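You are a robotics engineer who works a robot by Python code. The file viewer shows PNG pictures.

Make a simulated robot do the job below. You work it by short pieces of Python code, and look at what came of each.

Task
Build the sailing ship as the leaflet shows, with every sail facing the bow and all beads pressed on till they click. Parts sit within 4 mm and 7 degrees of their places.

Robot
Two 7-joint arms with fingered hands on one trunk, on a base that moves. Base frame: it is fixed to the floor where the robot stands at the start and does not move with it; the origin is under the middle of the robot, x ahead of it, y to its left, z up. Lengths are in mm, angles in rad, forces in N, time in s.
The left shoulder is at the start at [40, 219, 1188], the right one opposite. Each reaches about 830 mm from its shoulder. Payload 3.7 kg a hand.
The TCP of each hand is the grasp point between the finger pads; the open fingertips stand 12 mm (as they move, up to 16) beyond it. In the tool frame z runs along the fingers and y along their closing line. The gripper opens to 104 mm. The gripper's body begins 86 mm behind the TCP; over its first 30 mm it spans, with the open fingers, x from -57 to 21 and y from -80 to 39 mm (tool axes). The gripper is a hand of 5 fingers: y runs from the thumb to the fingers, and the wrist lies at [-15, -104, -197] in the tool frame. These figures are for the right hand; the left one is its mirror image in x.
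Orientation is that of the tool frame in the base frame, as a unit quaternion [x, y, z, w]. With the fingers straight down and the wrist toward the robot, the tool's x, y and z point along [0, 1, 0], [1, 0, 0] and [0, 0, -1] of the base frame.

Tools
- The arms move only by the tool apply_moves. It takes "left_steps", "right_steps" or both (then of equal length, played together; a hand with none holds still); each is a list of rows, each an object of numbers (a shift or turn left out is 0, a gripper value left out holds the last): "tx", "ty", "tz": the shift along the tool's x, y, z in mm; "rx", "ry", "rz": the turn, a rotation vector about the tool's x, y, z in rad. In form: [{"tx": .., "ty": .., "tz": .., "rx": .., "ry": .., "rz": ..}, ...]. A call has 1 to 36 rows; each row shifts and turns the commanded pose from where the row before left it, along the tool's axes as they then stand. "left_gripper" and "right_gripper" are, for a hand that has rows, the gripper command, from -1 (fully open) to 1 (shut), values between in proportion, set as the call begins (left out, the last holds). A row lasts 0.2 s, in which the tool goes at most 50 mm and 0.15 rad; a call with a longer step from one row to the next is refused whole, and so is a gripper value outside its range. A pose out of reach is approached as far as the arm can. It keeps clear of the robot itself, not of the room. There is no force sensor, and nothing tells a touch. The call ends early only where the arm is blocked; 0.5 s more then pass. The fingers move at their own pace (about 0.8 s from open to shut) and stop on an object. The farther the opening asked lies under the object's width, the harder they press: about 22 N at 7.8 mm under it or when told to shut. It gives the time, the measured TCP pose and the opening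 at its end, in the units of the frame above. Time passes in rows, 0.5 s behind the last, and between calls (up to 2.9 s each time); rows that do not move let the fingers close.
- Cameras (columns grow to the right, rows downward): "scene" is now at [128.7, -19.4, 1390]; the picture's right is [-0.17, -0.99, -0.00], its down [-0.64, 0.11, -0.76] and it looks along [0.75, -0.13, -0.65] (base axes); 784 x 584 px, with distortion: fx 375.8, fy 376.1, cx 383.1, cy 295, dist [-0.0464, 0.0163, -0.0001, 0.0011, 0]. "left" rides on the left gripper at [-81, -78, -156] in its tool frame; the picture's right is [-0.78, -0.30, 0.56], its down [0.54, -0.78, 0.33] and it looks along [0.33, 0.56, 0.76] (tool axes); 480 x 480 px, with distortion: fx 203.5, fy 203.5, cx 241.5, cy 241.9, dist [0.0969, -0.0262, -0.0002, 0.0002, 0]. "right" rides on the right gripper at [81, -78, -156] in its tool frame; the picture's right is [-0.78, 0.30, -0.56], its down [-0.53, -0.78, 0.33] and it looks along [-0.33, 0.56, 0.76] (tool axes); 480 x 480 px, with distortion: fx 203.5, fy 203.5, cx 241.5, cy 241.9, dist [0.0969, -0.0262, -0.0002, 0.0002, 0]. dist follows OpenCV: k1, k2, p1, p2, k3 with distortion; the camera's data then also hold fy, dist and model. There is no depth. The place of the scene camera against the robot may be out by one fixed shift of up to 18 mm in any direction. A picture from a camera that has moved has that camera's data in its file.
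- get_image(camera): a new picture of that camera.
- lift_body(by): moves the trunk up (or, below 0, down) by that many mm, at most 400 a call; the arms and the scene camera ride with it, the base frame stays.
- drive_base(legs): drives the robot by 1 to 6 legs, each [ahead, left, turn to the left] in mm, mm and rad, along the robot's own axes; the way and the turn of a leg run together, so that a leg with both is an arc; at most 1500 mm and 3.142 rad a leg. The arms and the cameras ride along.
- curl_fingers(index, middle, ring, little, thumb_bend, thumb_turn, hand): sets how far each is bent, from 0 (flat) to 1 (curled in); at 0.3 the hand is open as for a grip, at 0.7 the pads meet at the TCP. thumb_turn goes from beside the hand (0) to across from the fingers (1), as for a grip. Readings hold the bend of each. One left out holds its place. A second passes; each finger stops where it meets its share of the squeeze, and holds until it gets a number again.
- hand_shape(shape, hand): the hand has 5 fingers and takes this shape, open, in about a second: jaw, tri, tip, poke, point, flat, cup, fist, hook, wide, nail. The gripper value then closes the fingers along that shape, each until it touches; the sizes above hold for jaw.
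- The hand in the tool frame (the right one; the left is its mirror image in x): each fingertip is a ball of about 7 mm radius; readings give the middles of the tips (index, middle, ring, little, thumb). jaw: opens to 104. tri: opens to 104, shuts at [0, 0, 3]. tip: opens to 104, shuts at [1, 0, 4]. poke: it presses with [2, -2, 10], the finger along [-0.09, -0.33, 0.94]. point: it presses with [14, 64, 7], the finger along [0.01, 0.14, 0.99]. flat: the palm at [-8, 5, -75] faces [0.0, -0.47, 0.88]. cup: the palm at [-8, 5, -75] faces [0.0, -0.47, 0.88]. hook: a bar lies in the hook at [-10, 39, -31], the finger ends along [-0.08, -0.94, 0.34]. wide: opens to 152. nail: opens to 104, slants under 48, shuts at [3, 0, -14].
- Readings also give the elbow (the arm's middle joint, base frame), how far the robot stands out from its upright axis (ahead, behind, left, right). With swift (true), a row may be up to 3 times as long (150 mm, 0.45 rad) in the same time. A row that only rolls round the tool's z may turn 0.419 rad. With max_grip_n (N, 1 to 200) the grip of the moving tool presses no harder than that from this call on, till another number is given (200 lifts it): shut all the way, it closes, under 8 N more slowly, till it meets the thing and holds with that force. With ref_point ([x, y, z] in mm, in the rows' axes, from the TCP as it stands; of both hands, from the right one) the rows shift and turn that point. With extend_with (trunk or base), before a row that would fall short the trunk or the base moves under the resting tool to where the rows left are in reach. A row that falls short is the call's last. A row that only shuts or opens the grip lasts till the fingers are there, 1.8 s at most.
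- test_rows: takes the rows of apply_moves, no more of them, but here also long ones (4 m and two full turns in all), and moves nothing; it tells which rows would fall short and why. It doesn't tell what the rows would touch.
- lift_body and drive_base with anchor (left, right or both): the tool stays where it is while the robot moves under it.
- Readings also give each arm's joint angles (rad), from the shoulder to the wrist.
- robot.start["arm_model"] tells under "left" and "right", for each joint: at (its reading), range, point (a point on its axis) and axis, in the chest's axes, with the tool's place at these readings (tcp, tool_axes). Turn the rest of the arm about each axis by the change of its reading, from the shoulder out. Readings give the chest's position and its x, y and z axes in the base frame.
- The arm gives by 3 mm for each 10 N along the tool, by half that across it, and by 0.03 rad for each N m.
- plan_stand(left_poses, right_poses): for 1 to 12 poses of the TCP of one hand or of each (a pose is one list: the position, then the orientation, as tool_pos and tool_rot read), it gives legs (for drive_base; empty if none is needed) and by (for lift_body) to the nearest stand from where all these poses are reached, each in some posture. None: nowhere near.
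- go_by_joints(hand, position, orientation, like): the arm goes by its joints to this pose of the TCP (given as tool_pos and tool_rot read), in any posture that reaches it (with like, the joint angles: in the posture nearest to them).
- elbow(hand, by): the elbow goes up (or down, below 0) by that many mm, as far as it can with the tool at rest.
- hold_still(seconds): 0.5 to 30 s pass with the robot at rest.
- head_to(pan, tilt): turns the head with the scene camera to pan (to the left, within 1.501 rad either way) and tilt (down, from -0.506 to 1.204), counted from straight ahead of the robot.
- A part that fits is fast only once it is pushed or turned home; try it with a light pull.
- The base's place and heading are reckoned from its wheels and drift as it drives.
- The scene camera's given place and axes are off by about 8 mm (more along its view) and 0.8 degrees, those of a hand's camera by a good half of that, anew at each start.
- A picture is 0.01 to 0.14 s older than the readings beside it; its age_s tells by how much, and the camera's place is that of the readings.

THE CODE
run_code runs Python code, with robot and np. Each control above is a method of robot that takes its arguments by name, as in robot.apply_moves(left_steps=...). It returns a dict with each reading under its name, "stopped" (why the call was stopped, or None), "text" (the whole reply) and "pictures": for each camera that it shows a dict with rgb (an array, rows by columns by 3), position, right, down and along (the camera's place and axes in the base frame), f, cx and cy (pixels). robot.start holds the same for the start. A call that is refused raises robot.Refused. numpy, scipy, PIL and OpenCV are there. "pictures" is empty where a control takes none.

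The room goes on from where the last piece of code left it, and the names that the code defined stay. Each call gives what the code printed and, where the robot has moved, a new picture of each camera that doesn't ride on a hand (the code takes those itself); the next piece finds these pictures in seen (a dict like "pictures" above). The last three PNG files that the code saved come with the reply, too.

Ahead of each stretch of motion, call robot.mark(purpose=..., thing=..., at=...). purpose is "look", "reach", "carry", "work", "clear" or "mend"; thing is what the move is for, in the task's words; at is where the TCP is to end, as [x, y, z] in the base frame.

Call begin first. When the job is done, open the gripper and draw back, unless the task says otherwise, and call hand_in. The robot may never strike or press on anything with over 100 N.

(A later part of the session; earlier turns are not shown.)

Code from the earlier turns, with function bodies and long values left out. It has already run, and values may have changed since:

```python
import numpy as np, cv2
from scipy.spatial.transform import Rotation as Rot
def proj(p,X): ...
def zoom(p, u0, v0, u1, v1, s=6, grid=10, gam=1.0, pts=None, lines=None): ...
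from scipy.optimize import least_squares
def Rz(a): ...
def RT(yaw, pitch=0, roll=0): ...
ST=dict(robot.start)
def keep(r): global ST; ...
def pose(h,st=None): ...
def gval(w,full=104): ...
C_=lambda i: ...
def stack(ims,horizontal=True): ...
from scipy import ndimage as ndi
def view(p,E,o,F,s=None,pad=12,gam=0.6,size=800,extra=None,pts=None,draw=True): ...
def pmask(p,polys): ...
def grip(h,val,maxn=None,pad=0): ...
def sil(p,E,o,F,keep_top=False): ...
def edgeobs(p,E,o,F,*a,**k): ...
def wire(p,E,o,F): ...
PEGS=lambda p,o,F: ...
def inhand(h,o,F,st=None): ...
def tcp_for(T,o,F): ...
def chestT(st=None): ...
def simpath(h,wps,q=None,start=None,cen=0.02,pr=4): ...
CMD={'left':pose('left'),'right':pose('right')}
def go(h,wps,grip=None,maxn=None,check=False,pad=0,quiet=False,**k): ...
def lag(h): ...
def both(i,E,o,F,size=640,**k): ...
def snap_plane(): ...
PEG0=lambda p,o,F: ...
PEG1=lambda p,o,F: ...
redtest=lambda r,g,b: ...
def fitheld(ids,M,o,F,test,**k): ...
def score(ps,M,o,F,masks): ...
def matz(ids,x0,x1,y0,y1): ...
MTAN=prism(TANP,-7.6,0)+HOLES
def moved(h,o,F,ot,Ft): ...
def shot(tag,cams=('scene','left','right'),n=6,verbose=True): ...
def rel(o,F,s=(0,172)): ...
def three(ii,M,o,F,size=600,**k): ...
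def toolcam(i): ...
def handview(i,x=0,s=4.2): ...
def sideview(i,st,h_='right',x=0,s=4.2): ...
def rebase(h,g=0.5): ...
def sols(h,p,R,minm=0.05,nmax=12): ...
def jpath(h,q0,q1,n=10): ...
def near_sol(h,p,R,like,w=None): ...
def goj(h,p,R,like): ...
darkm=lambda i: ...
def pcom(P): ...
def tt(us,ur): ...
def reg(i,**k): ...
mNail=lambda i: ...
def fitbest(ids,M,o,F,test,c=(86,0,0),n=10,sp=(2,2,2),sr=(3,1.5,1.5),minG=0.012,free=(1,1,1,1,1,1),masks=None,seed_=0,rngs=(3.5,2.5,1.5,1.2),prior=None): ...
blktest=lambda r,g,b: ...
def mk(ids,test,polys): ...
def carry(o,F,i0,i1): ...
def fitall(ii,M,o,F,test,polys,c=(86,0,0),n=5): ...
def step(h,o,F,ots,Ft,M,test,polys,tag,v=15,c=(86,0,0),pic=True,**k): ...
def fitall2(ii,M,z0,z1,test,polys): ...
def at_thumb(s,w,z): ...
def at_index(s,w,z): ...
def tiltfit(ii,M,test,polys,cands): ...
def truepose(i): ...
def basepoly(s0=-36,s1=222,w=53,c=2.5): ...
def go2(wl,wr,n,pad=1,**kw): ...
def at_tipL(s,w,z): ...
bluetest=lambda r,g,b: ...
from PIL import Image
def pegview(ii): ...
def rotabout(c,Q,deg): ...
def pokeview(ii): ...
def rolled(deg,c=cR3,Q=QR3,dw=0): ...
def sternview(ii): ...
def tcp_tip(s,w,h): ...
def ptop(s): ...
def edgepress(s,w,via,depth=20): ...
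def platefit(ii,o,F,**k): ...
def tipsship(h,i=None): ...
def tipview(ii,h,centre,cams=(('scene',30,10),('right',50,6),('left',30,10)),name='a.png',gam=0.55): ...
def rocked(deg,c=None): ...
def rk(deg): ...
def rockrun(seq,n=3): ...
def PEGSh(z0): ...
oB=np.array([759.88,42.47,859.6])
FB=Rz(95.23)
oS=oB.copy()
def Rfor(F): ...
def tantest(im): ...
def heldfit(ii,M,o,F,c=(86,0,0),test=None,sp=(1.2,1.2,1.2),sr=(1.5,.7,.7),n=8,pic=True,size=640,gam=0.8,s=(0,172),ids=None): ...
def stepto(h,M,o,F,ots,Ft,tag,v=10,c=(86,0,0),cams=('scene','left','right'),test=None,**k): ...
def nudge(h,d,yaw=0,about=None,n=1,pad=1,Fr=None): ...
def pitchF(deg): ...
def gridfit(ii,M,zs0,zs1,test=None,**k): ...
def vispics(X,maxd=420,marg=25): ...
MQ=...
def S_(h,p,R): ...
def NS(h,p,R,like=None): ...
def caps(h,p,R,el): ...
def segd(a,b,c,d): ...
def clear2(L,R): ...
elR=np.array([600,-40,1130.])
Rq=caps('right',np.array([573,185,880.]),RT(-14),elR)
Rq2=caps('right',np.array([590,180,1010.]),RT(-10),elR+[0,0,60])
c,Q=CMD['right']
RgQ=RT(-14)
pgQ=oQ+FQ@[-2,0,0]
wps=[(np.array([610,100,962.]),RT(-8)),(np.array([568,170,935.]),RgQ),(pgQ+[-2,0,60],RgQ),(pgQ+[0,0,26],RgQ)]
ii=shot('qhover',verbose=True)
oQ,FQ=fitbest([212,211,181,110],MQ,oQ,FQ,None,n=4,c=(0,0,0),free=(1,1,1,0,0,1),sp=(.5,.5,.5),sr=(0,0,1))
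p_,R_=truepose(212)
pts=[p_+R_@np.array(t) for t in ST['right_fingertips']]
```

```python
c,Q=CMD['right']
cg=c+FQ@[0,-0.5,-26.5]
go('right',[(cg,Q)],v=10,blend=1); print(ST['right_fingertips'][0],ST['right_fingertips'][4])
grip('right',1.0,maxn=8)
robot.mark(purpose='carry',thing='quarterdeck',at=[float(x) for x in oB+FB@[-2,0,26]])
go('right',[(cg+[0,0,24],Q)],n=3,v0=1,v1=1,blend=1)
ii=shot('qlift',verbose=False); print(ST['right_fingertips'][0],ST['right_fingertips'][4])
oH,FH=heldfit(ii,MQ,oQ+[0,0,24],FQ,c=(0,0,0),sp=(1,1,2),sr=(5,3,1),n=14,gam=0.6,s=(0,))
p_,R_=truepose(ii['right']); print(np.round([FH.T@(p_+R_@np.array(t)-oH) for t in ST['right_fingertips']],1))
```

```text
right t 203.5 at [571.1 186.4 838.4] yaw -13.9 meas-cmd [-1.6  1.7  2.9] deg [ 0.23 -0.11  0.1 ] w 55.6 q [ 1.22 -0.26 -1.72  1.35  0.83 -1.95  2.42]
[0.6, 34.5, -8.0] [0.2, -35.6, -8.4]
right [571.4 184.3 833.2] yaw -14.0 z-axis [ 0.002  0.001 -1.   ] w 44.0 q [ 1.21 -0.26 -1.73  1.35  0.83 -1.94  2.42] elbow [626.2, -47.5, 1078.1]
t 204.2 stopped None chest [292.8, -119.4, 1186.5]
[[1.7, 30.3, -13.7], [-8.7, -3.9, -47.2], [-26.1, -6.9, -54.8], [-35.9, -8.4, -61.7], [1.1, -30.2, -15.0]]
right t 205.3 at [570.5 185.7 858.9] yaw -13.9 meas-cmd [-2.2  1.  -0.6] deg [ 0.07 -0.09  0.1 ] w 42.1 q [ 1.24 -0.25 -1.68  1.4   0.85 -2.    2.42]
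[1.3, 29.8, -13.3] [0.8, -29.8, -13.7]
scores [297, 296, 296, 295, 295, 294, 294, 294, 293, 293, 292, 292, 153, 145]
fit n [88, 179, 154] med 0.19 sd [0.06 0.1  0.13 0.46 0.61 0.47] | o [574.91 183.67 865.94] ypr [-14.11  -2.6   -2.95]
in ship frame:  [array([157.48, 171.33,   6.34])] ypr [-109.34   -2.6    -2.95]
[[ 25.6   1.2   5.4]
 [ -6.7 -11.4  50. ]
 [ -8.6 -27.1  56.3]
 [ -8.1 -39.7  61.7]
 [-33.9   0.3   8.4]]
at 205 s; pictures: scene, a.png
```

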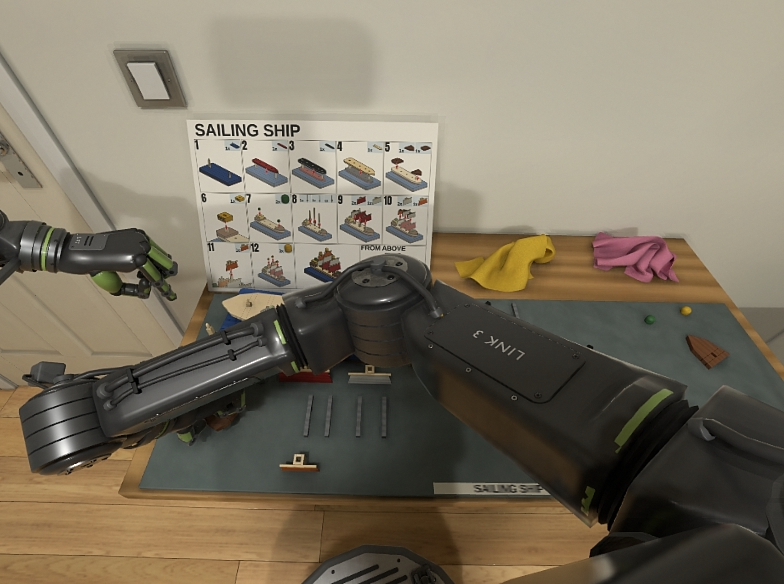

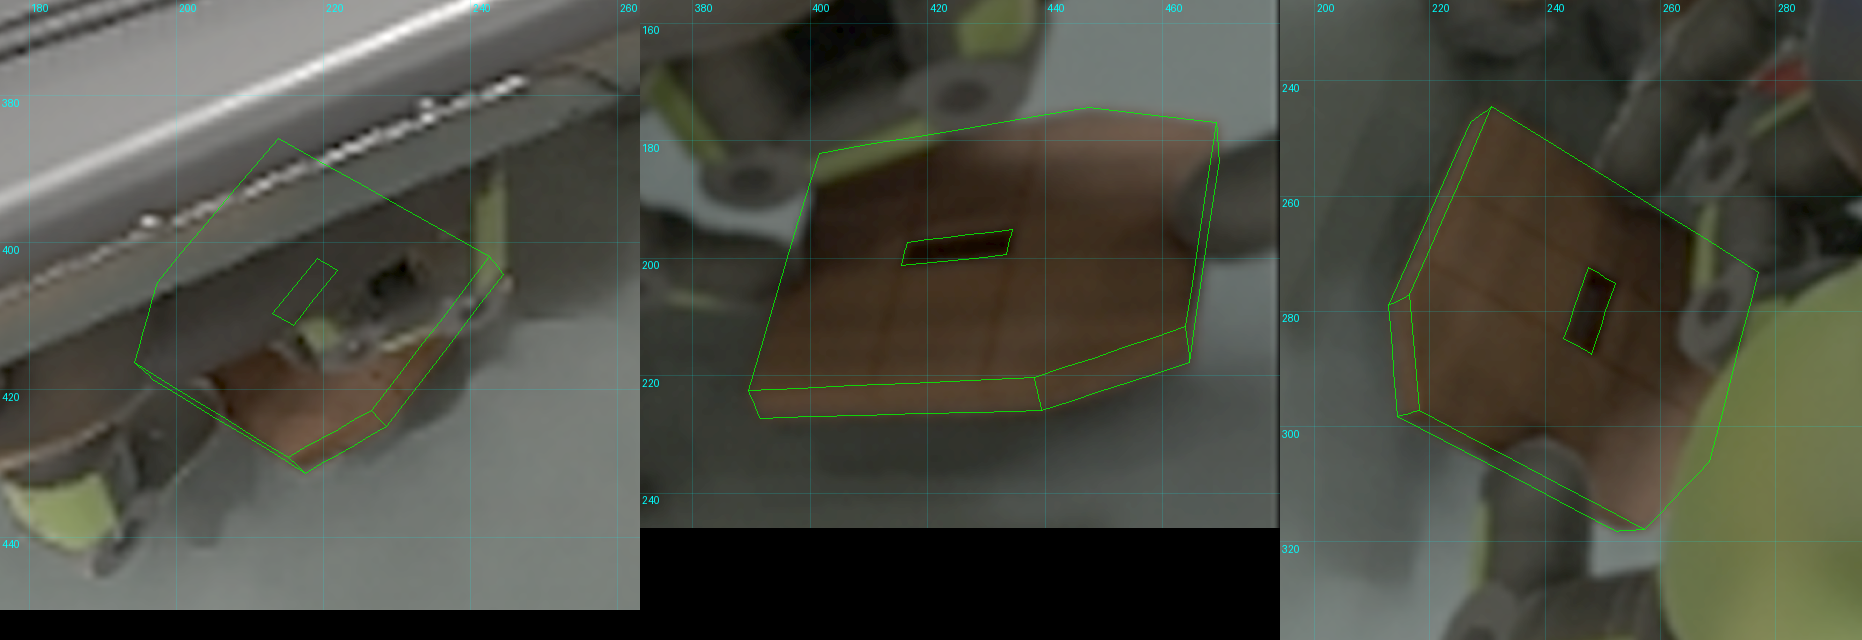

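```python
fin=moved('right',oH,FH,oS+[0,0,67],FB)
wps=[(np.array([566,172,930.]),RT(-14)),(np.array([605,100,962.]),RT(0)),(np.array([720,45,960.]),RT(60)),(fin[0]+[0,0,20],fin[1]),fin]
go('right',wps,v=34,w=0.13,blend=20,check=True,pad=1)
ii=shot('qover',verbose=True)
oH,FH=heldfit(ii,MQ,oS+[0,0,67],FB,c=(0,0,0),sp=(1.2,1.2,1.5),sr=(4,2,1),n=14,gam=0.6,s=(0,))
```

```text
right t 210.6 at [757.5  39.3 919.7] yaw 95.3 meas-cmd [-1.8 -0.4 -0.6] deg [ 0.21 -0.07 -0.13] w 42.1 q [ 1.65  0.8  -1.9   1.76  1.75 -0.7  -0.22]
reg 216 scene n 139 med 0.07 [-0.3  0.1 -0.4  0.2 -0.6  1.1]
reg 217 left n 79 med 0.16 [-1.   1.2  0.2  0.2  0.8 -0.3]
reg 218 right n 25 med 0.29 [ 1.4 -1.4 -0.5 -1.8 -0.3 -2.9]
scores [225, 222, 220, 220, 219, 219, 219, 219, 219, 219, 219, 216, 215, 172]
fit n [105, 70, 165] med 0.21 sd [0.11 0.1  0.2  0.73 0.88 0.51] | o [759.28  42.49 927.17] ypr [95.71  1.31 -5.98]
in ship frame:  [array([ 0.07,  0.59, 67.57])] ypr [ 0.48  1.31 -5.98]
at 211 s; pictures: scene, a.png
```

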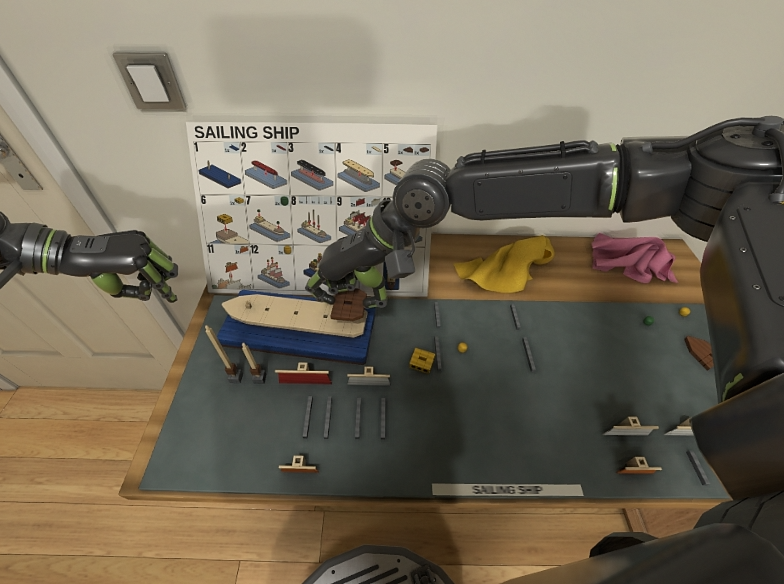

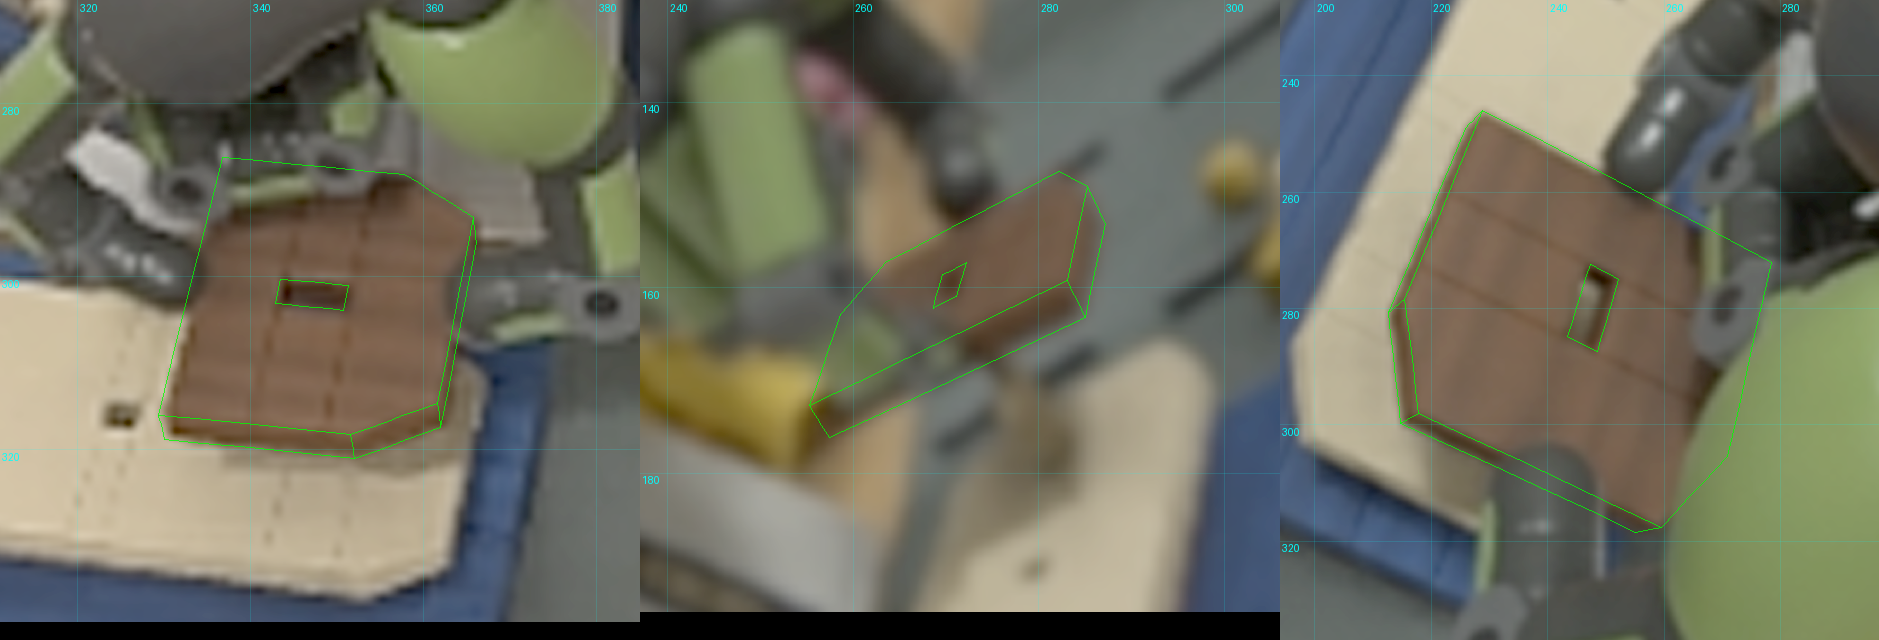

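```python
from scipy.ndimage import map_coordinates, gaussian_filter
print(wire(C_(216),MQ,oH,FH)[0], {k:(np.shape(v) if hasattr(v,'shape') else v) for k,v in C_(216).items() if k!='rgb'})
def camd(p,d,ctr):
    # camera moved by d[:3] mm and turned by d[3:] (deg) about its own place
    q=dict(p); D=Rot.from_rotvec(np.radians(d[3:])).as_matrix(); q['position']=np.array(p['position'])+d[:3]
    for k in ('right','down','along'): q[k]=D@np.array(p[k])
    return q
_IM={}
def IMG(p):
    k=id(p['rgb'])
    if k not in _IM: _IM[k]=(p['rgb'],gaussian_filter(np.sqrt(np.clip(np.asarray(p['rgb'],float),0,None)/255),(0.5,0.5,0)))
    return _IM[k][1]
def PJ(p,X): return np.reshape(proj(p,np.reshape(X,(-1,3))),(-1,2))
def hullmask(p,Xs,grow=1.5):
    H,W=p['rgb'].shape[:2]; m=np.zeros((H,W),np.uint8); uv=PJ(p,Xs)
    cv2.fillConvexPoly(m,cv2.convexHull(np.round(np.clip(uv,-3000,3000)*8).astype(np.int32)),1,shift=3)
    return ndi.binary_dilation(m,iterations=int(np.ceil(grow))) if grow>0 else m>0
def edges(p,segs,rng,block=None,minG=0.02,stepx=1.5):
    im=IMG(p); H,W=im.shape[:2]; Xs=[];Ts=[]
    for A,B in segs:
        if (A-p['position'])@p['along']<20 or (B-p['position'])@p['along']<20: continue
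        uv=PJ(p,np.array([A,B])); L=np.linalg.norm(uv[1]-uv[0])
        if L<2.0 or L>900: continue
        n=max(1,int((L-1.5)/stepx)); t=(0.9+(np.arange(n)+0.5)/n*(L-1.8))/L
        Xs.append(A+t[:,None]*(B-A)); Ts.append(np.tile((B-A)/np.linalg.norm(B-A),(n,1)))
    if not Xs: return np.zeros((0,3)),np.zeros((0,2)),np.zeros((0,2)),np.zeros(0)
    X=np.vstack(Xs);T=np.vstack(Ts); u=PJ(p,X); t=PJ(p,X+0.2*T)-u; t/=np.linalg.norm(t,axis=1)[:,None]; nn=np.c_[-t[:,1],t[:,0]]
    ok=(u[:,0]>6)&(u[:,0]<W-7)&(u[:,1]>6)&(u[:,1]<H-7)
    if block is not None:
        ui=np.clip(np.round(u).astype(int),0,[W-1,H-1]); ok&=~block[ui[:,1],ui[:,0]]
    X,u,t,nn=X[ok],u[ok],t[ok],nn[ok]
    s=np.arange(-rng-0.5,rng+0.51,0.25); pr=0
    for a in (-0.8,0,0.8):
        pts=u[:,None]+a*t[:,None]+s[None,:,None]*nn[:,None]
        pr=pr+np.stack([map_coordinates(im[...,c],[pts[...,1],pts[...,0]],order=1,mode='nearest') for c in range(3)],-1)/3
    g=np.linalg.norm(pr[:,4:]-pr[:,:-4],axis=-1); s2=s[2:-2]
    if len(X)==0: return X,u,nn,np.zeros(0)
    gw=g*np.exp(-0.5*(s2/(rng*0.9))**2); pk=np.zeros_like(g,bool); pk[:,1:-1]=(g[:,1:-1]>=g[:,:-2])&(g[:,1:-1]>=g[:,2:])
    k=np.argmax(gw*pk,1); r=np.arange(len(X)); good=pk[r,k]&(g[r,k]>minG); k=np.clip(k,1,len(s2)-2)
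    a,b,c=g[r,k-1],g[r,k],g[r,k+1]; off=s2[k]+0.25*np.clip(0.5*(a-c)/np.minimum(a-2*b+c,-1e-9),-.5,.5)
    w=np.clip(b/0.06,0.3,1.0)
    return X[good],(u+off[:,None]*nn)[good],nn[good],w[good]
def segsof(p,E,o,F): return [(np.array(l[0],float),np.array(l[1],float)) for l in wire(p,E,o,F)]
def handblock(p,grow=2):
    im=np.asarray(p['rgb'],float); g=(im[...,1]>im[...,0]*1.08)&(im[...,1]>im[...,2]*1.45)&(im[...,1]>35)
    return ndi.binary_dilation(ndi.binary_opening(g),iterations=grow)
def regstatic(p,statics,block=None,sig=(1.2,0.35),rngs=(2.5,1.5,1.2),verbose=False):
    d=np.zeros(6); S=np.r_[[sig[0]]*3,[sig[1]]*3]
    for rg in rngs:
        q=camd(p,d,None); X,u,nn,w=edges(q,sum([segsof(q,*s) for s in statics],[]),rg,block)
        if len(X)<15: return p,0
        f=lambda d_: np.r_[((PJ(camd(p,d_,None),X)-u)*nn).sum(1)*w/0.35/np.sqrt(max(1,len(X)/60)),d_/S]
        sc=1/np.sqrt(max(1,len(X)/60))
        def rho(z):
            z=np.array(z); o=np.empty((3,len(z))); c2=sc**2; o[0]=c2*np.log1p(z/c2); o[1]=1/(1+z/c2); o[2]=-1/c2/(1+z/c2)**2
            o[0,-6:]=z[-6:]; o[1,-6:]=1; o[2,-6:]=0; return o
        d=least_squares(f,d,loss=rho,max_nfev=15).x
    if verbose: print('regstatic n',len(X),'d',np.round(d,2),'med %.2f'%np.median(np.abs(((PJ(camd(p,d,None),X)-u)*nn).sum(1))))
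    return camd(p,d,None),len(X)
oTan=oS+FB@[-0.15,-0.1,24]
STAT=[(MTAN,oTan,FB)]
OVR={}
if '_C0' not in globals(): _C0=C_
def C_(i): return OVR[i] if i in OVR else _C0(i)
def allpts(E,o,F): return np.array([o+F@e[k] for e in E for k in (0,1)])
for i in ii.values():
    p=_C0(i); blk=hullmask(p,allpts(MQ,oH,FH),2)|handblock(p)
    OVR[i],n_=regstatic(p,STAT,blk,verbose=True); print('  shift at part (px)',np.round(PJ(OVR[i],oH)-PJ(p,oH),2))
oH,FH=heldfit(ii,MQ,oH,FH,c=(0,0,0),sp=(.8,.8,1),sr=(3,2,1),n=10,gam=0.6,s=(0,))
stack([view(C_(i),MTAN,oTan,FB,size=640,pad=5,gam=0.8) for i in ii.values()]).save('b.png')
```

```text
[array([781.65784157,  18.65084751, 929.84809959]), array([782.96227698,  21.59836673, 929.95095237]), array([784.26671239,  24.54588595, 930.05380514]), array([785.5711478 ,  27.49340518, 930.15665792]), array([786.87558321,  30.4409244 , 930.25951069]), array([788.18001862,  33.38844362, 930.36236347])] {'position': (3,), 'right': (3,), 'down': (3,), 'along': (3,), 'f': 375.8, 'cx': 383.1, 'cy': 295.0, 'fy': 376.1, 'dist': (5,), 'model': 'radial', 'age_s': 0.025, 'cam': 'scene', 'st': {'stopped': None, 'time': 210.6, 'left_tool_pos': [696.8, 309.7, 938.4], 'left_tool_rot': [0.951, 0.237, 0.048, 0.193], 'left_width': 0.0, 'left_shape': 'poke', 'left_bend': [0.71, 0.93, 0.95, 0.96, 1.0, 1.0], 'left_fingertips': [[-2.9, 2.0, 3.2], [9.2, -4.3, -47.3], [24.7, -7.3, -55.0], [36.8, -9.2, -61.4], [-5.9, -4.2, -41.8]], 'left_joint angles': [1.114, 0.436, -0.777, 0.782, 1.913, -1.553, -1.478], 'left_elbow': [365.9, 330.0, 1076.1], 'right_tool_pos': [757.5, 39.3, 919.7], 'right_tool_rot': [-0.046, 0.998, -0.022, -0.024], 'right_width': 42.1, 'right_shape': 'nail', 'right_bend': [0.62, 1.0, 1.0, 1.0, 0.42, 1.0], 'right_fingertips': [[1.3, 29.8, -13.3], [-8.9, -3.7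, -59.1], [-25.0, -3.7, -64.6], [-36.8, -5.7, -71.2], [1.4, -29.0, -15.3]], 'right_joint angles': [1.648, 0.801, -1.899, 1.765, 1.747, -0.703, -0.215], 'right_elbow': [757.0, -335.2, 1200.6], 'trunk travel left (down, up)': [-425.0, 46.0], 'robot x, y, heading': [291.4, -124.4, 0.578], 'stands out': [648.0, 323.0, 414.0, 508.0], 'chest position': [295.1, -120.9, 1190.5], 'chest axes': [[0.8384, 0.545, -0.0031], [-0.545, 0.8384, 0.0001], [0.0027, 0.0016, 1.0]], 'head pan, tilt': [-0.349, 0.852], "left joints allow a turn about the tool's z of": [0.349, -4.014], "right joints allow a turn about the tool's z of": [2.967, -2.793]}, 'tag': 'qover', 'id': 216, 'g': (584, 784), 'f32': (584, 784, 3), 'raw': {'position': array([ 406.3,  -87.4, 1377.2]), 'right': array([ 2.249e-01, -9.744e-01,  9.000e-04]), 'down': array([-0.7347, -0.1702, -0.6567]), 'along': array([ 0.6401,  0.147 , -0.7541]), 'f': 375.8, 'cx': 383.1, 'cy': 295.0, 'fy': 376.1, 'dist': array([-0.0464,  0.0163, -0.0001,  0.0011,  0.    ]), 'model': 'radial', 'age_s': 0.025, 'rgb': array([[[173, 166, 146],
        [172, 166, 145],
        [173, 166, 146],
        ...,
        [180, 172, 153],
        [180, 174, 154],
        [180, 173, 154]],

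       [[173, 166, 146],
        [173, 166, 146],
        [173, 165, 145],
        ...,
        [180, 173, 154],
        [180, 174, 154],
        [180, 173, 154]],

       [[173, 166, 146],
        [173, 165, 145],
        [173, 166, 145],
        ...,
        [180, 173, 154],
        [179, 173, 154],
        [179, 173, 154]],

       ...,

       [[152, 116,  74],
        [152, 117,  74],
        [152, 116,  74],
        ...,
        [ 40,  38,  32],
        [ 40,  38,  32],
        [ 41,  38,  34]],

       [[152, 117,  74],
        [152, 116,  74],
        [152, 117,  74],
        ...,
        [ 39,  37,  32],
        [ 40,  37,  32],
        [ 40,  38,  33]],

       [[151, 115,  73],
        [150, 114,  72],
        [150, 114,  72],
        ...,
        [ 40,  38,  33],
        [ 40,  38,  32],
        [ 40,  38,  33]]], shape=(584, 784, 3), dtype=uint8), 'cam': 'scene', 'st': {'stopped': None, 'time': 210.6, 'left_tool_pos': [696.8, 309.7, 938.4], 'left_tool_rot': [0.951, 0.237, 0.048, 0.193], 'left_width': 0.0, 'left_shape': 'poke', 'left_bend': [0.71, 0.93, 0.95, 0.96, 1.0, 1.0], 'left_fingertips': [[-2.9, 2.0, 3.2], [9.2, -4.3, -47.3], [24.7, -7.3, -55.0], [36.8, -9.2, -61.4], [-5.9, -4.2, -41.8]], 'left_joint angles': [1.114, 0.436, -0.777, 0.782, 1.913, -1.553, -1.478], 'left_elbow': [365.9, 330.0, 1076.1], 'right_tool_pos': [757.5, 39.3, 919.7], 'right_tool_rot': [-0.046, 0.998, -0.022, -0.024], 'right_width': 42.1, 'right_shape': 'nail', 'right_bend': [0.62, 1.0, 1.0, 1.0, 0.42, 1.0], 'right_fingertips': [[1.3, 29.8, -13.3], [-8.9, -3.7, -59.1], [-25.0, -3.7, -64.6], [-36.8, -5.7, -71.2], [1.4, -29.0, -15.3]], 'right_joint angles': [1.648, 0.801, -1.899, 1.765, 1.747, -0.703, -0.215], 'right_elbow': [757.0, -335.2, 1200.6], 'trunk travel left (down, up)': [-425.0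, 46.0], 'robot x, y, heading': [291.4, -124.4, 0.578], 'stands out': [648.0, 323.0, 414.0, 508.0], 'chest position': [295.1, -120.9, 1190.5], 'chest axes': [[0.8384, 0.545, -0.0031], [-0.545, 0.8384, 0.0001], [0.0027, 0.0016, 1.0]], 'head pan, tilt': [-0.349, 0.852], "left joints allow a turn about the tool's z of": [0.349, -4.014], "right joints allow a turn about the tool's z of": [2.967, -2.793]}, 'tag': 'qover', 'id': 216, 'g': array([[5.2522736, 5.247024 , 5.2522736, ..., 5.2832036, 5.293305 ,
        5.288267 ],
       [5.2522736, 5.2522736, 5.247024 , ..., 5.288267 , 5.293305 ,
        5.288267 ],
       [5.2522736, 5.247024 , 5.2522736, ..., 5.288267 , 5.288267 ,
        5.288267 ],
       ...,
       [4.9904327, 4.9972124, 4.9904327, ..., 4.1431346, 4.1431346,
        4.1431346],
       [4.9972124, 4.9904327, 4.9972124, ..., 4.1271343, 4.1271343,
        4.1431346],
       [4.983607 , 4.9767337, 4.9767337, ..., 4.1431346, 4.1431346,
        4.1431346]], shape=(584, 784), dtype=float32), 'f32': array([[[0.6781403 , 0.6509805 , 0.57225794],
        [0.67511785, 0.6509676 , 0.56922257],
        [0.67829865, 0.6506893 , 0.5719667 ],
        ...,
        [0.7058824 , 0.6752762 , 0.60060805],
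        [0.7058824 , 0.68189055, 0.60377604],
        [0.7058824 , 0.6787482 , 0.6039216 ]],

       [[0.6784186 , 0.6509676 , 0.5725235 ],
        [0.6782858 , 0.65068924, 0.57210594],
        [0.6785706 , 0.647654  , 0.56906426],
        ...,
        [0.705876  , 0.6784378 , 0.603776  ],
        [0.7057304 , 0.68188417, 0.60391515],
        [0.705724  , 0.67873544, 0.6039216 ]],

       [[0.678577  , 0.6506893 , 0.5720995 ],
        [0.67843777, 0.647654  , 0.5689251 ],
        [0.67843777, 0.65039814, 0.56864035],
        ...,
        [0.70573044, 0.67858976, 0.6039216 ],
        [0.70226485, 0.6785834 , 0.60391515],
        [0.7019737 , 0.6784442 , 0.603776  ]],

       ...,

       [[0.59576166, 0.45518035, 0.2900377 ],
        [0.5957681 , 0.45807633, 0.2900377 ],
        [0.5959201 , 0.45534512, 0.2900441 ],
        ...,
        [0.15671077, 0.14885485, 0.12579422],
        [0.15700835, 0.14872207, 0.1259526 ],
        [0.16032194, 0.14899406, 0.13256694]],

       [[0.59590733, 0.4580572 , 0.29002494],
        [0.59576815, 0.45502838, 0.28988576],
        [0.5959201 , 0.45821562, 0.28987935],
        ...,
        [0.15354276, 0.14556044, 0.12578782],
        [0.15672356, 0.14556043, 0.12566142],
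        [0.15700833, 0.14872842, 0.12924059]],

       [[0.5921826 , 0.45129722, 0.28630015],
        [0.5890146 , 0.44786367, 0.28313217],
        [0.5891729 , 0.44830042, 0.28298655],
        ...,
        [0.15642598, 0.14871566, 0.1288166 ],
        [0.15684995, 0.14871567, 0.12579419],
        [0.15686278, 0.14899404, 0.12909505]]],
      shape=(584, 784, 3), dtype=float32)}}
regstatic n 35 d [0.07 0.04 0.01 0.06 0.02 0.  ] med 0.17
  shift at part (px) [[0.34 0.06]]
regstatic n 36 d [ 1.4  -0.71  0.08  0.18 -0.03 -0.2 ] med 0.17
  shift at part (px) [[-0.28 -0.17]]
regstatic n 24 d [ 0.73 -0.09  0.14 -0.14 -0.16  0.2 ] med 0.12
  shift at part (px) [[-0.76 -0.71]]
scores [231, 231, 230, 229, 228, 227, 227, 227, 225, 225]
fit n [104, 69, 169] med 0.20 sd [0.12 0.1  0.21 0.74 0.8  0.51] | o [760.29  42.59 926.63] ypr [95.92  0.76 -7.  ]
in ship frame:  [array([ 0.09, -0.42, 67.03])] ypr [ 0.69  0.76 -7.  ]
at 211 s; pictures: a.png, b.png
```

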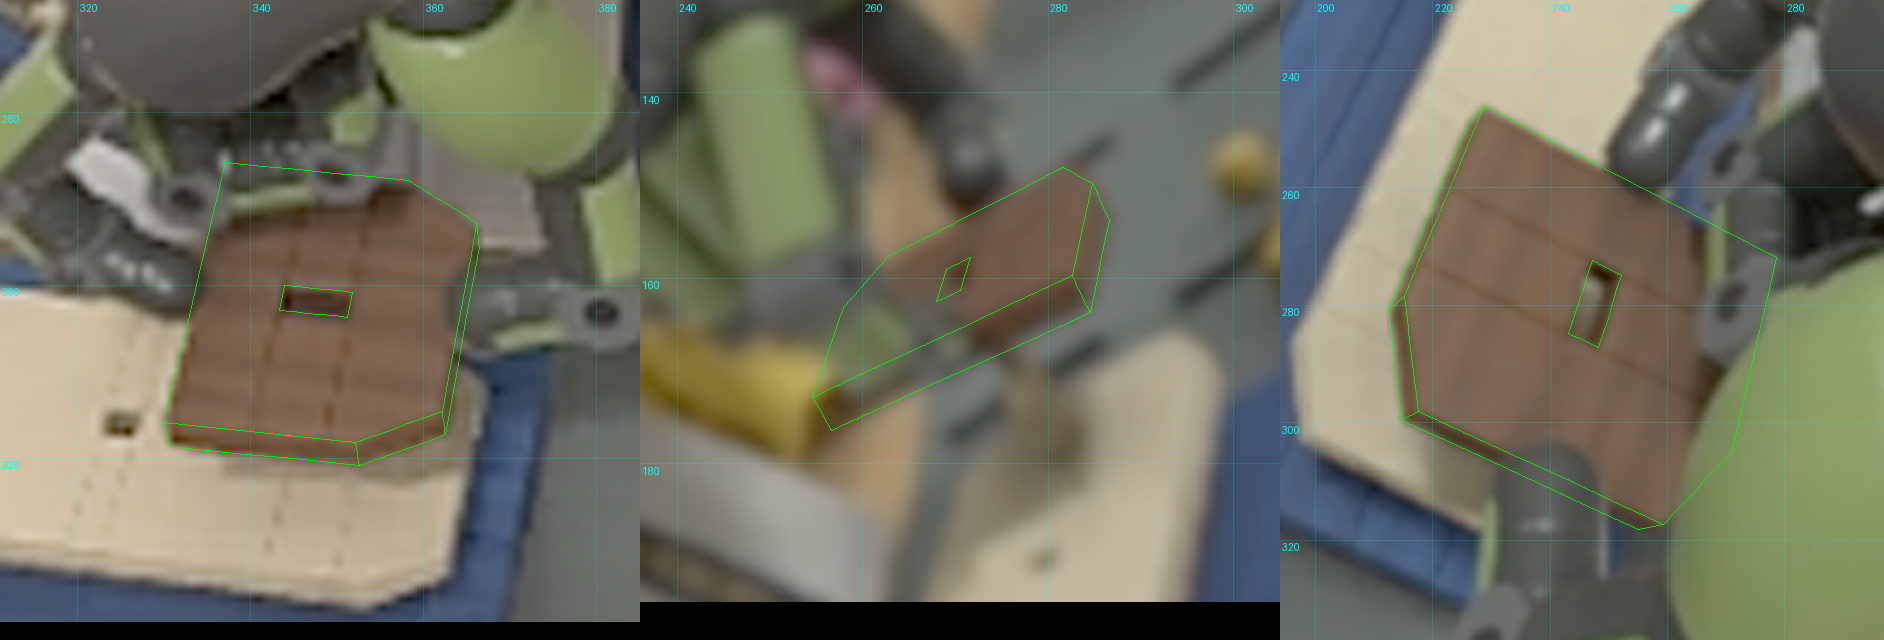

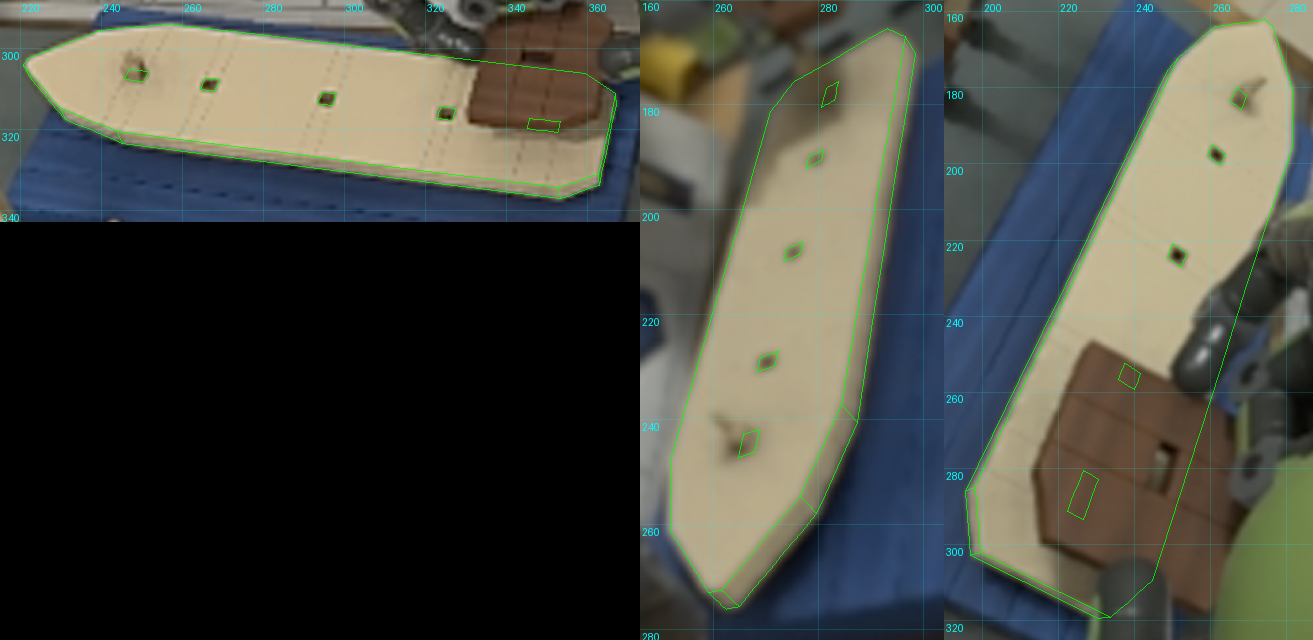

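```python
def segsof(p,E,o,F): return [(np.array(l[0],float),np.array(l[-1],float)) for l in wire(p,E,o,F)]
def allpts(E,o,F): return np.array([o+F@e[k] for e in E for k in (0,1)])
def tie(ii,held=(),verbose=False):
    for i in ii.values():
        p=_C0(i); blk=handblock(p)
        for Xs in held: blk=blk|hullmask(p,Xs,3)
        OVR[i],n_=regstatic(p,STAT,blk,verbose=verbose)
def stepto(h,M,o,F,ots,Ft,tag,v=10,c=(0,0,0),cams=('scene','left','right'),test=None,**k):
    go(h,[moved(h,o,F,ot,Ft) for ot in ots],v=v,blend=1,pad=1)
    return meas(M,np.array(ots[-1]),Ft,tag,c=c,cams=cams,test=test,**k)
def meas(M,o,F,tag,c=(0,0,0),cams=('scene','left','right'),test=None,sp=(.8,.8,1.5),sr=(3,2,1),n=10,gam=0.6,s=(0,),ref=None,**k):
    ii=shot(tag,cams=cams,verbose=False); tie(ii,[allpts(M,o,F)] if not callable(M) else [ref(o,F)])
    o,F=heldfit(ii,M,o,F,c=c,test=test,sp=sp,sr=sr,n=n,gam=gam,s=s,**k); return o,F,ii
tie(ii,[allpts(MQ,oH,FH)],verbose=True)
oH,FH=heldfit(ii,MQ,oH,FH,c=(0,0,0),sp=(.8,.8,1),sr=(3,2,1),n=10,gam=0.6,s=(0,),pic=False)
oH,FH,ii=stepto('right',MQ,oH,FH,[oS+[0,0,65],oS+[0,0,55.5]],FB,'qpre')
```

```text
regstatic n 300 d [ 0.44  0.2  -0.14  0.01  0.02  0.03] med 0.18
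regstatic n 211 d [ 1.98 -1.93 -0.33  0.06  0.22  0.02] med 0.21
regstatic n 200 d [ 0.68  0.03 -0.4  -0.03 -0.06  0.12] med 0.14
scores [231, 230, 230, 229, 228, 228, 228, 226, 225, 224]
fit n [103, 70, 163] med 0.19 sd [0.11 0.09 0.2  0.7  0.89 0.51] | o [760.04  42.65 926.6 ] ypr [95.79  1.28 -6.27]
in ship frame:  [array([ 0.16, -0.18, 67.  ])] ypr [ 0.56  1.28 -6.27]
right t 211.7 at [756.9  38.6 907.5] yaw 95.2 meas-cmd [-1.5 -1.  -1.4] deg [ 0.04 -0.22  0.11] w 42.1 q [ 1.57  0.8  -1.84  1.68  1.9  -0.73 -0.35]
scores [204, 203, 201, 200, 200, 199, 198, 197, 196, 140]
fit n [104, 63, 142] med 0.21 sd [0.1  0.1  0.22 0.86 1.09 0.55] | o [759.47  43.3  912.83] ypr [ 96.49   1.51 -10.5 ]
in ship frame:  [array([ 0.86,  0.34, 53.23])] ypr [  1.26   1.51 -10.5 ]
at 212 s; pictures: scene, a.png
```

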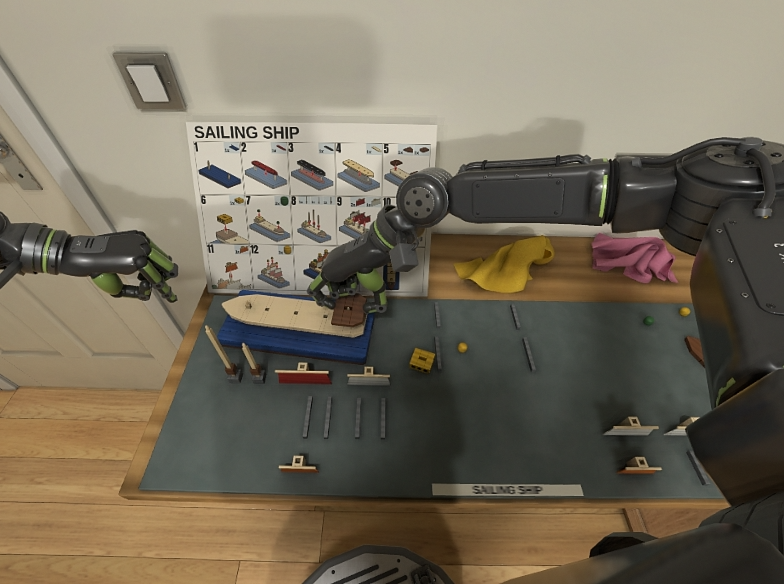

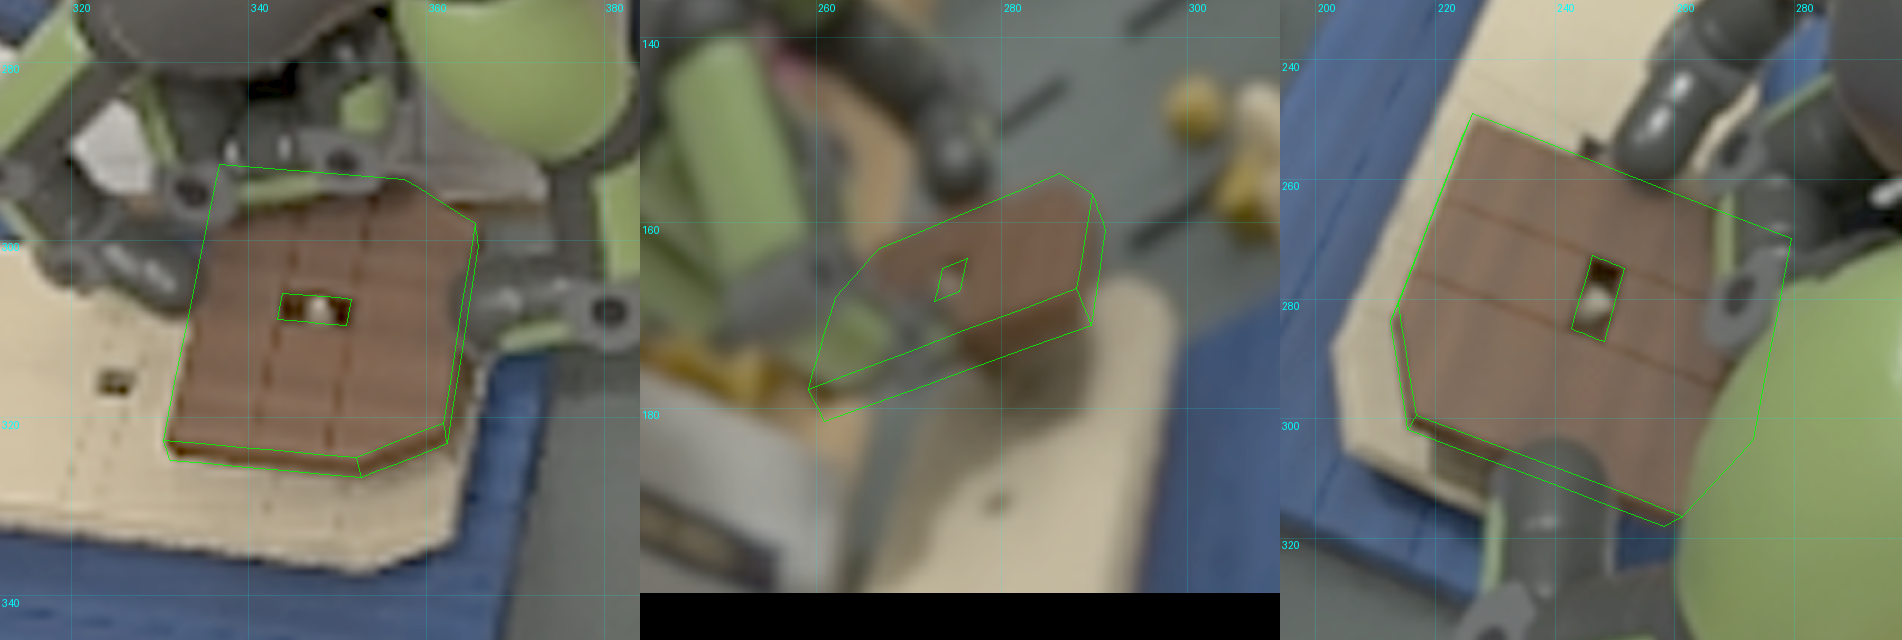

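```python
c,Q=CMD['right']; D=Rz(-1.0); c1=oH+D@(c-oH)+FB@[-0.7,0.7,0]
go('right',[(c1,D@Q),(c1+[0,0,-3.5],D@Q)],n=3,blend=1,pad=1)
oH,FH,ii=meas(MQ,oS+[0,0,51],FB@Rot.from_rotvec([-0.08,0,0]).as_matrix(),'q50',sr=(5,2,1),n=14)
```

```text
right t 212.7 at [757.8  39.2 905.6] yaw 94.2 meas-cmd [0.1 0.3 0.2] deg [0.19 0.   0.18] w 42.6 q [ 1.59  0.8  -1.88  1.69  1.9  -0.7  -0.33]
scores [199, 198, 196, 196, 195, 195, 195, 195, 194, 194, 193, 192, 192, 152]
fit n [106, 65, 139] med 0.20 sd [0.1  0.1  0.2  0.76 1.1  0.55] | o [759.8   41.88 911.74] ypr [ 94.9    0.49 -12.25]
in ship frame:  [array([-0.58,  0.13, 52.14])] ypr [ -0.33   0.49 -12.25]
at 213 s; pictures: scene, a.png
```

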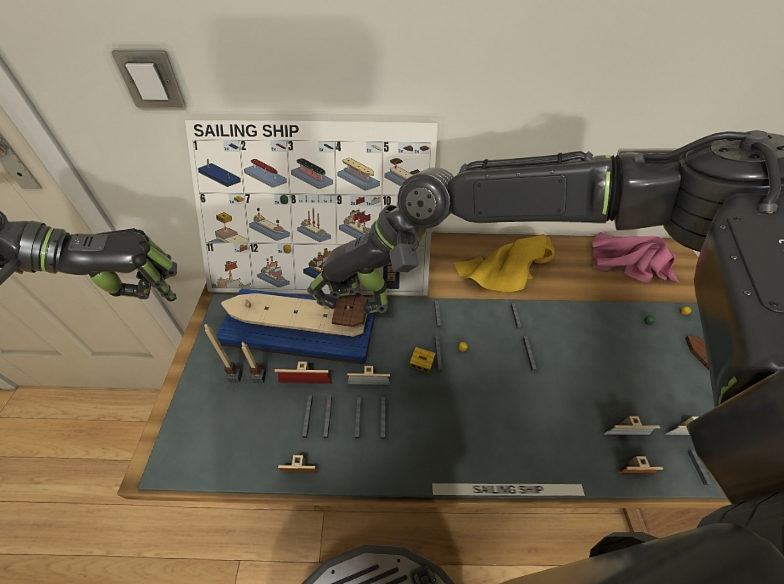

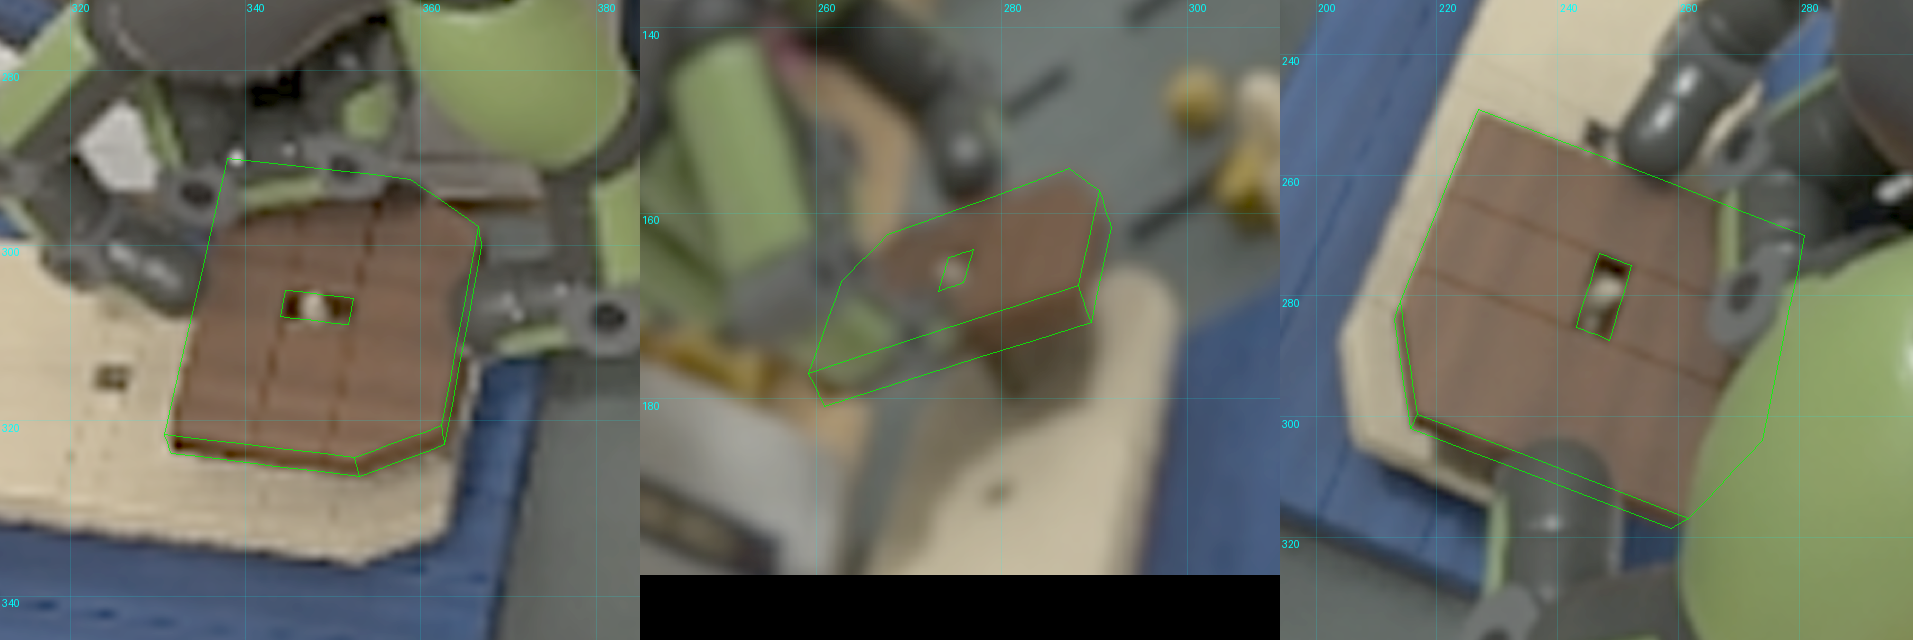

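```python
nudge('right',[0.5,1.8,0],n=3)
oH,FH,ii=meas(MQ,oS+[0,0,51],FB@Rot.from_rotvec([-0.08,0,0]).as_matrix(),'q50b',sr=(5,2,1),n=14); print(ST['right_fingertips'][0],ST['right_fingertips'][4])
```

```text
right t 213.7 at [755.   39.  904.3] yaw 94.2 meas-cmd [-0.9 -0.2 -1.1] deg [0.19 0.   0.18] w 42.5 q [ 1.6   0.8  -1.88  1.7   1.9  -0.7  -0.32]
scores [221, 220, 219, 219, 218, 218, 217, 217, 217, 215, 215, 215, 215, 195]
fit n [102, 68, 158] med 0.19 sd [0.1  0.09 0.18 0.74 0.77 0.47] | o [759.51  41.86 911.76] ypr [94.14 -1.05 -7.45]
in ship frame:  [array([-0.57,  0.43, 52.16])] ypr [-1.09 -1.05 -7.45]
[1.0, 27.9, -15.2] [0.0, -29.0, -13.8]
at 214 s; pictures: scene, a.png
```

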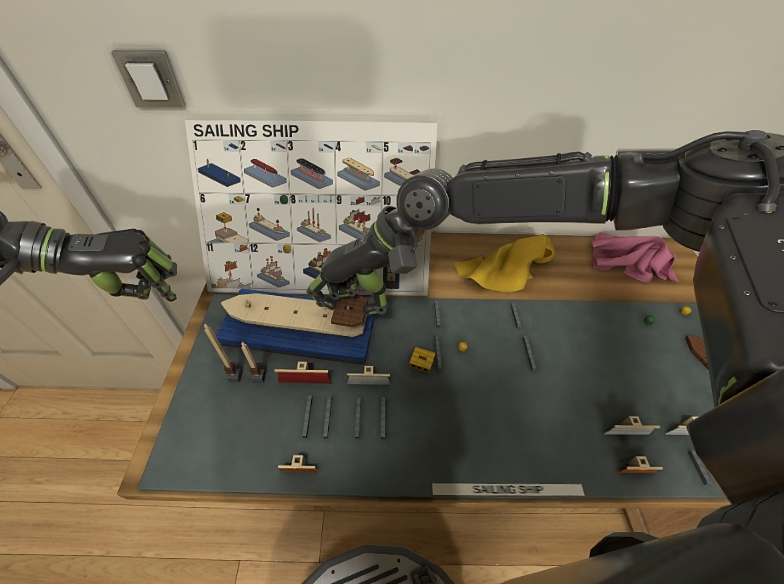

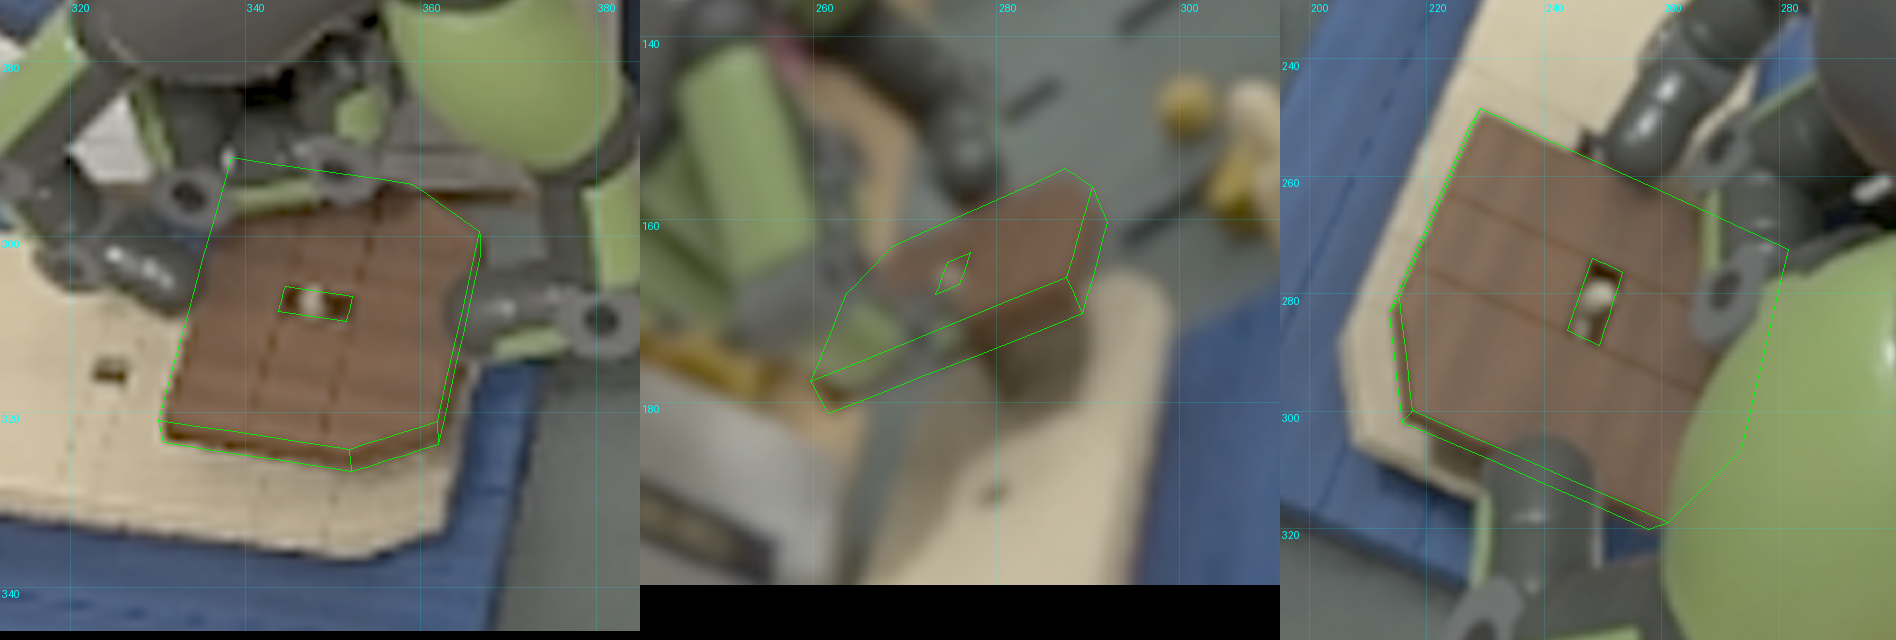

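```python
nudge('right',[1.3,0,-0.5],yaw=0.7,n=2)
oH,FH,ii=meas(MQ,oS+[0,0,51],FB@Rot.from_rotvec([-0.08,0,0]).as_matrix(),'q50c',sr=(5,2,1),n=14); print(ST['right_fingertips'][0],ST['right_fingertips'][4])
```

```text
right t 214.4 at [753.6  42.  905.4] yaw 94.7 meas-cmd [-2.2  1.5  0.5] deg [-0.   -0.   -0.05] w 42.3 q [ 1.59  0.79 -1.88  1.69  1.91 -0.71 -0.33]
scores [195, 195, 195, 195, 195, 194, 193, 193, 193, 193, 193, 193, 193, 192]
fit n [102, 66, 136] med 0.22 sd [0.11 0.1  0.2  0.83 0.98 0.58] | o [759.16  42.91 911.38] ypr [93.76 -1.15 -7.13]
in ship frame:  [array([ 0.5 ,  0.67, 51.78])] ypr [-1.47 -1.15 -7.13]
[1.0, 27.9, -15.2] [1.3, -29.5, -14.1]
at 214 s; pictures: scene, a.png
```

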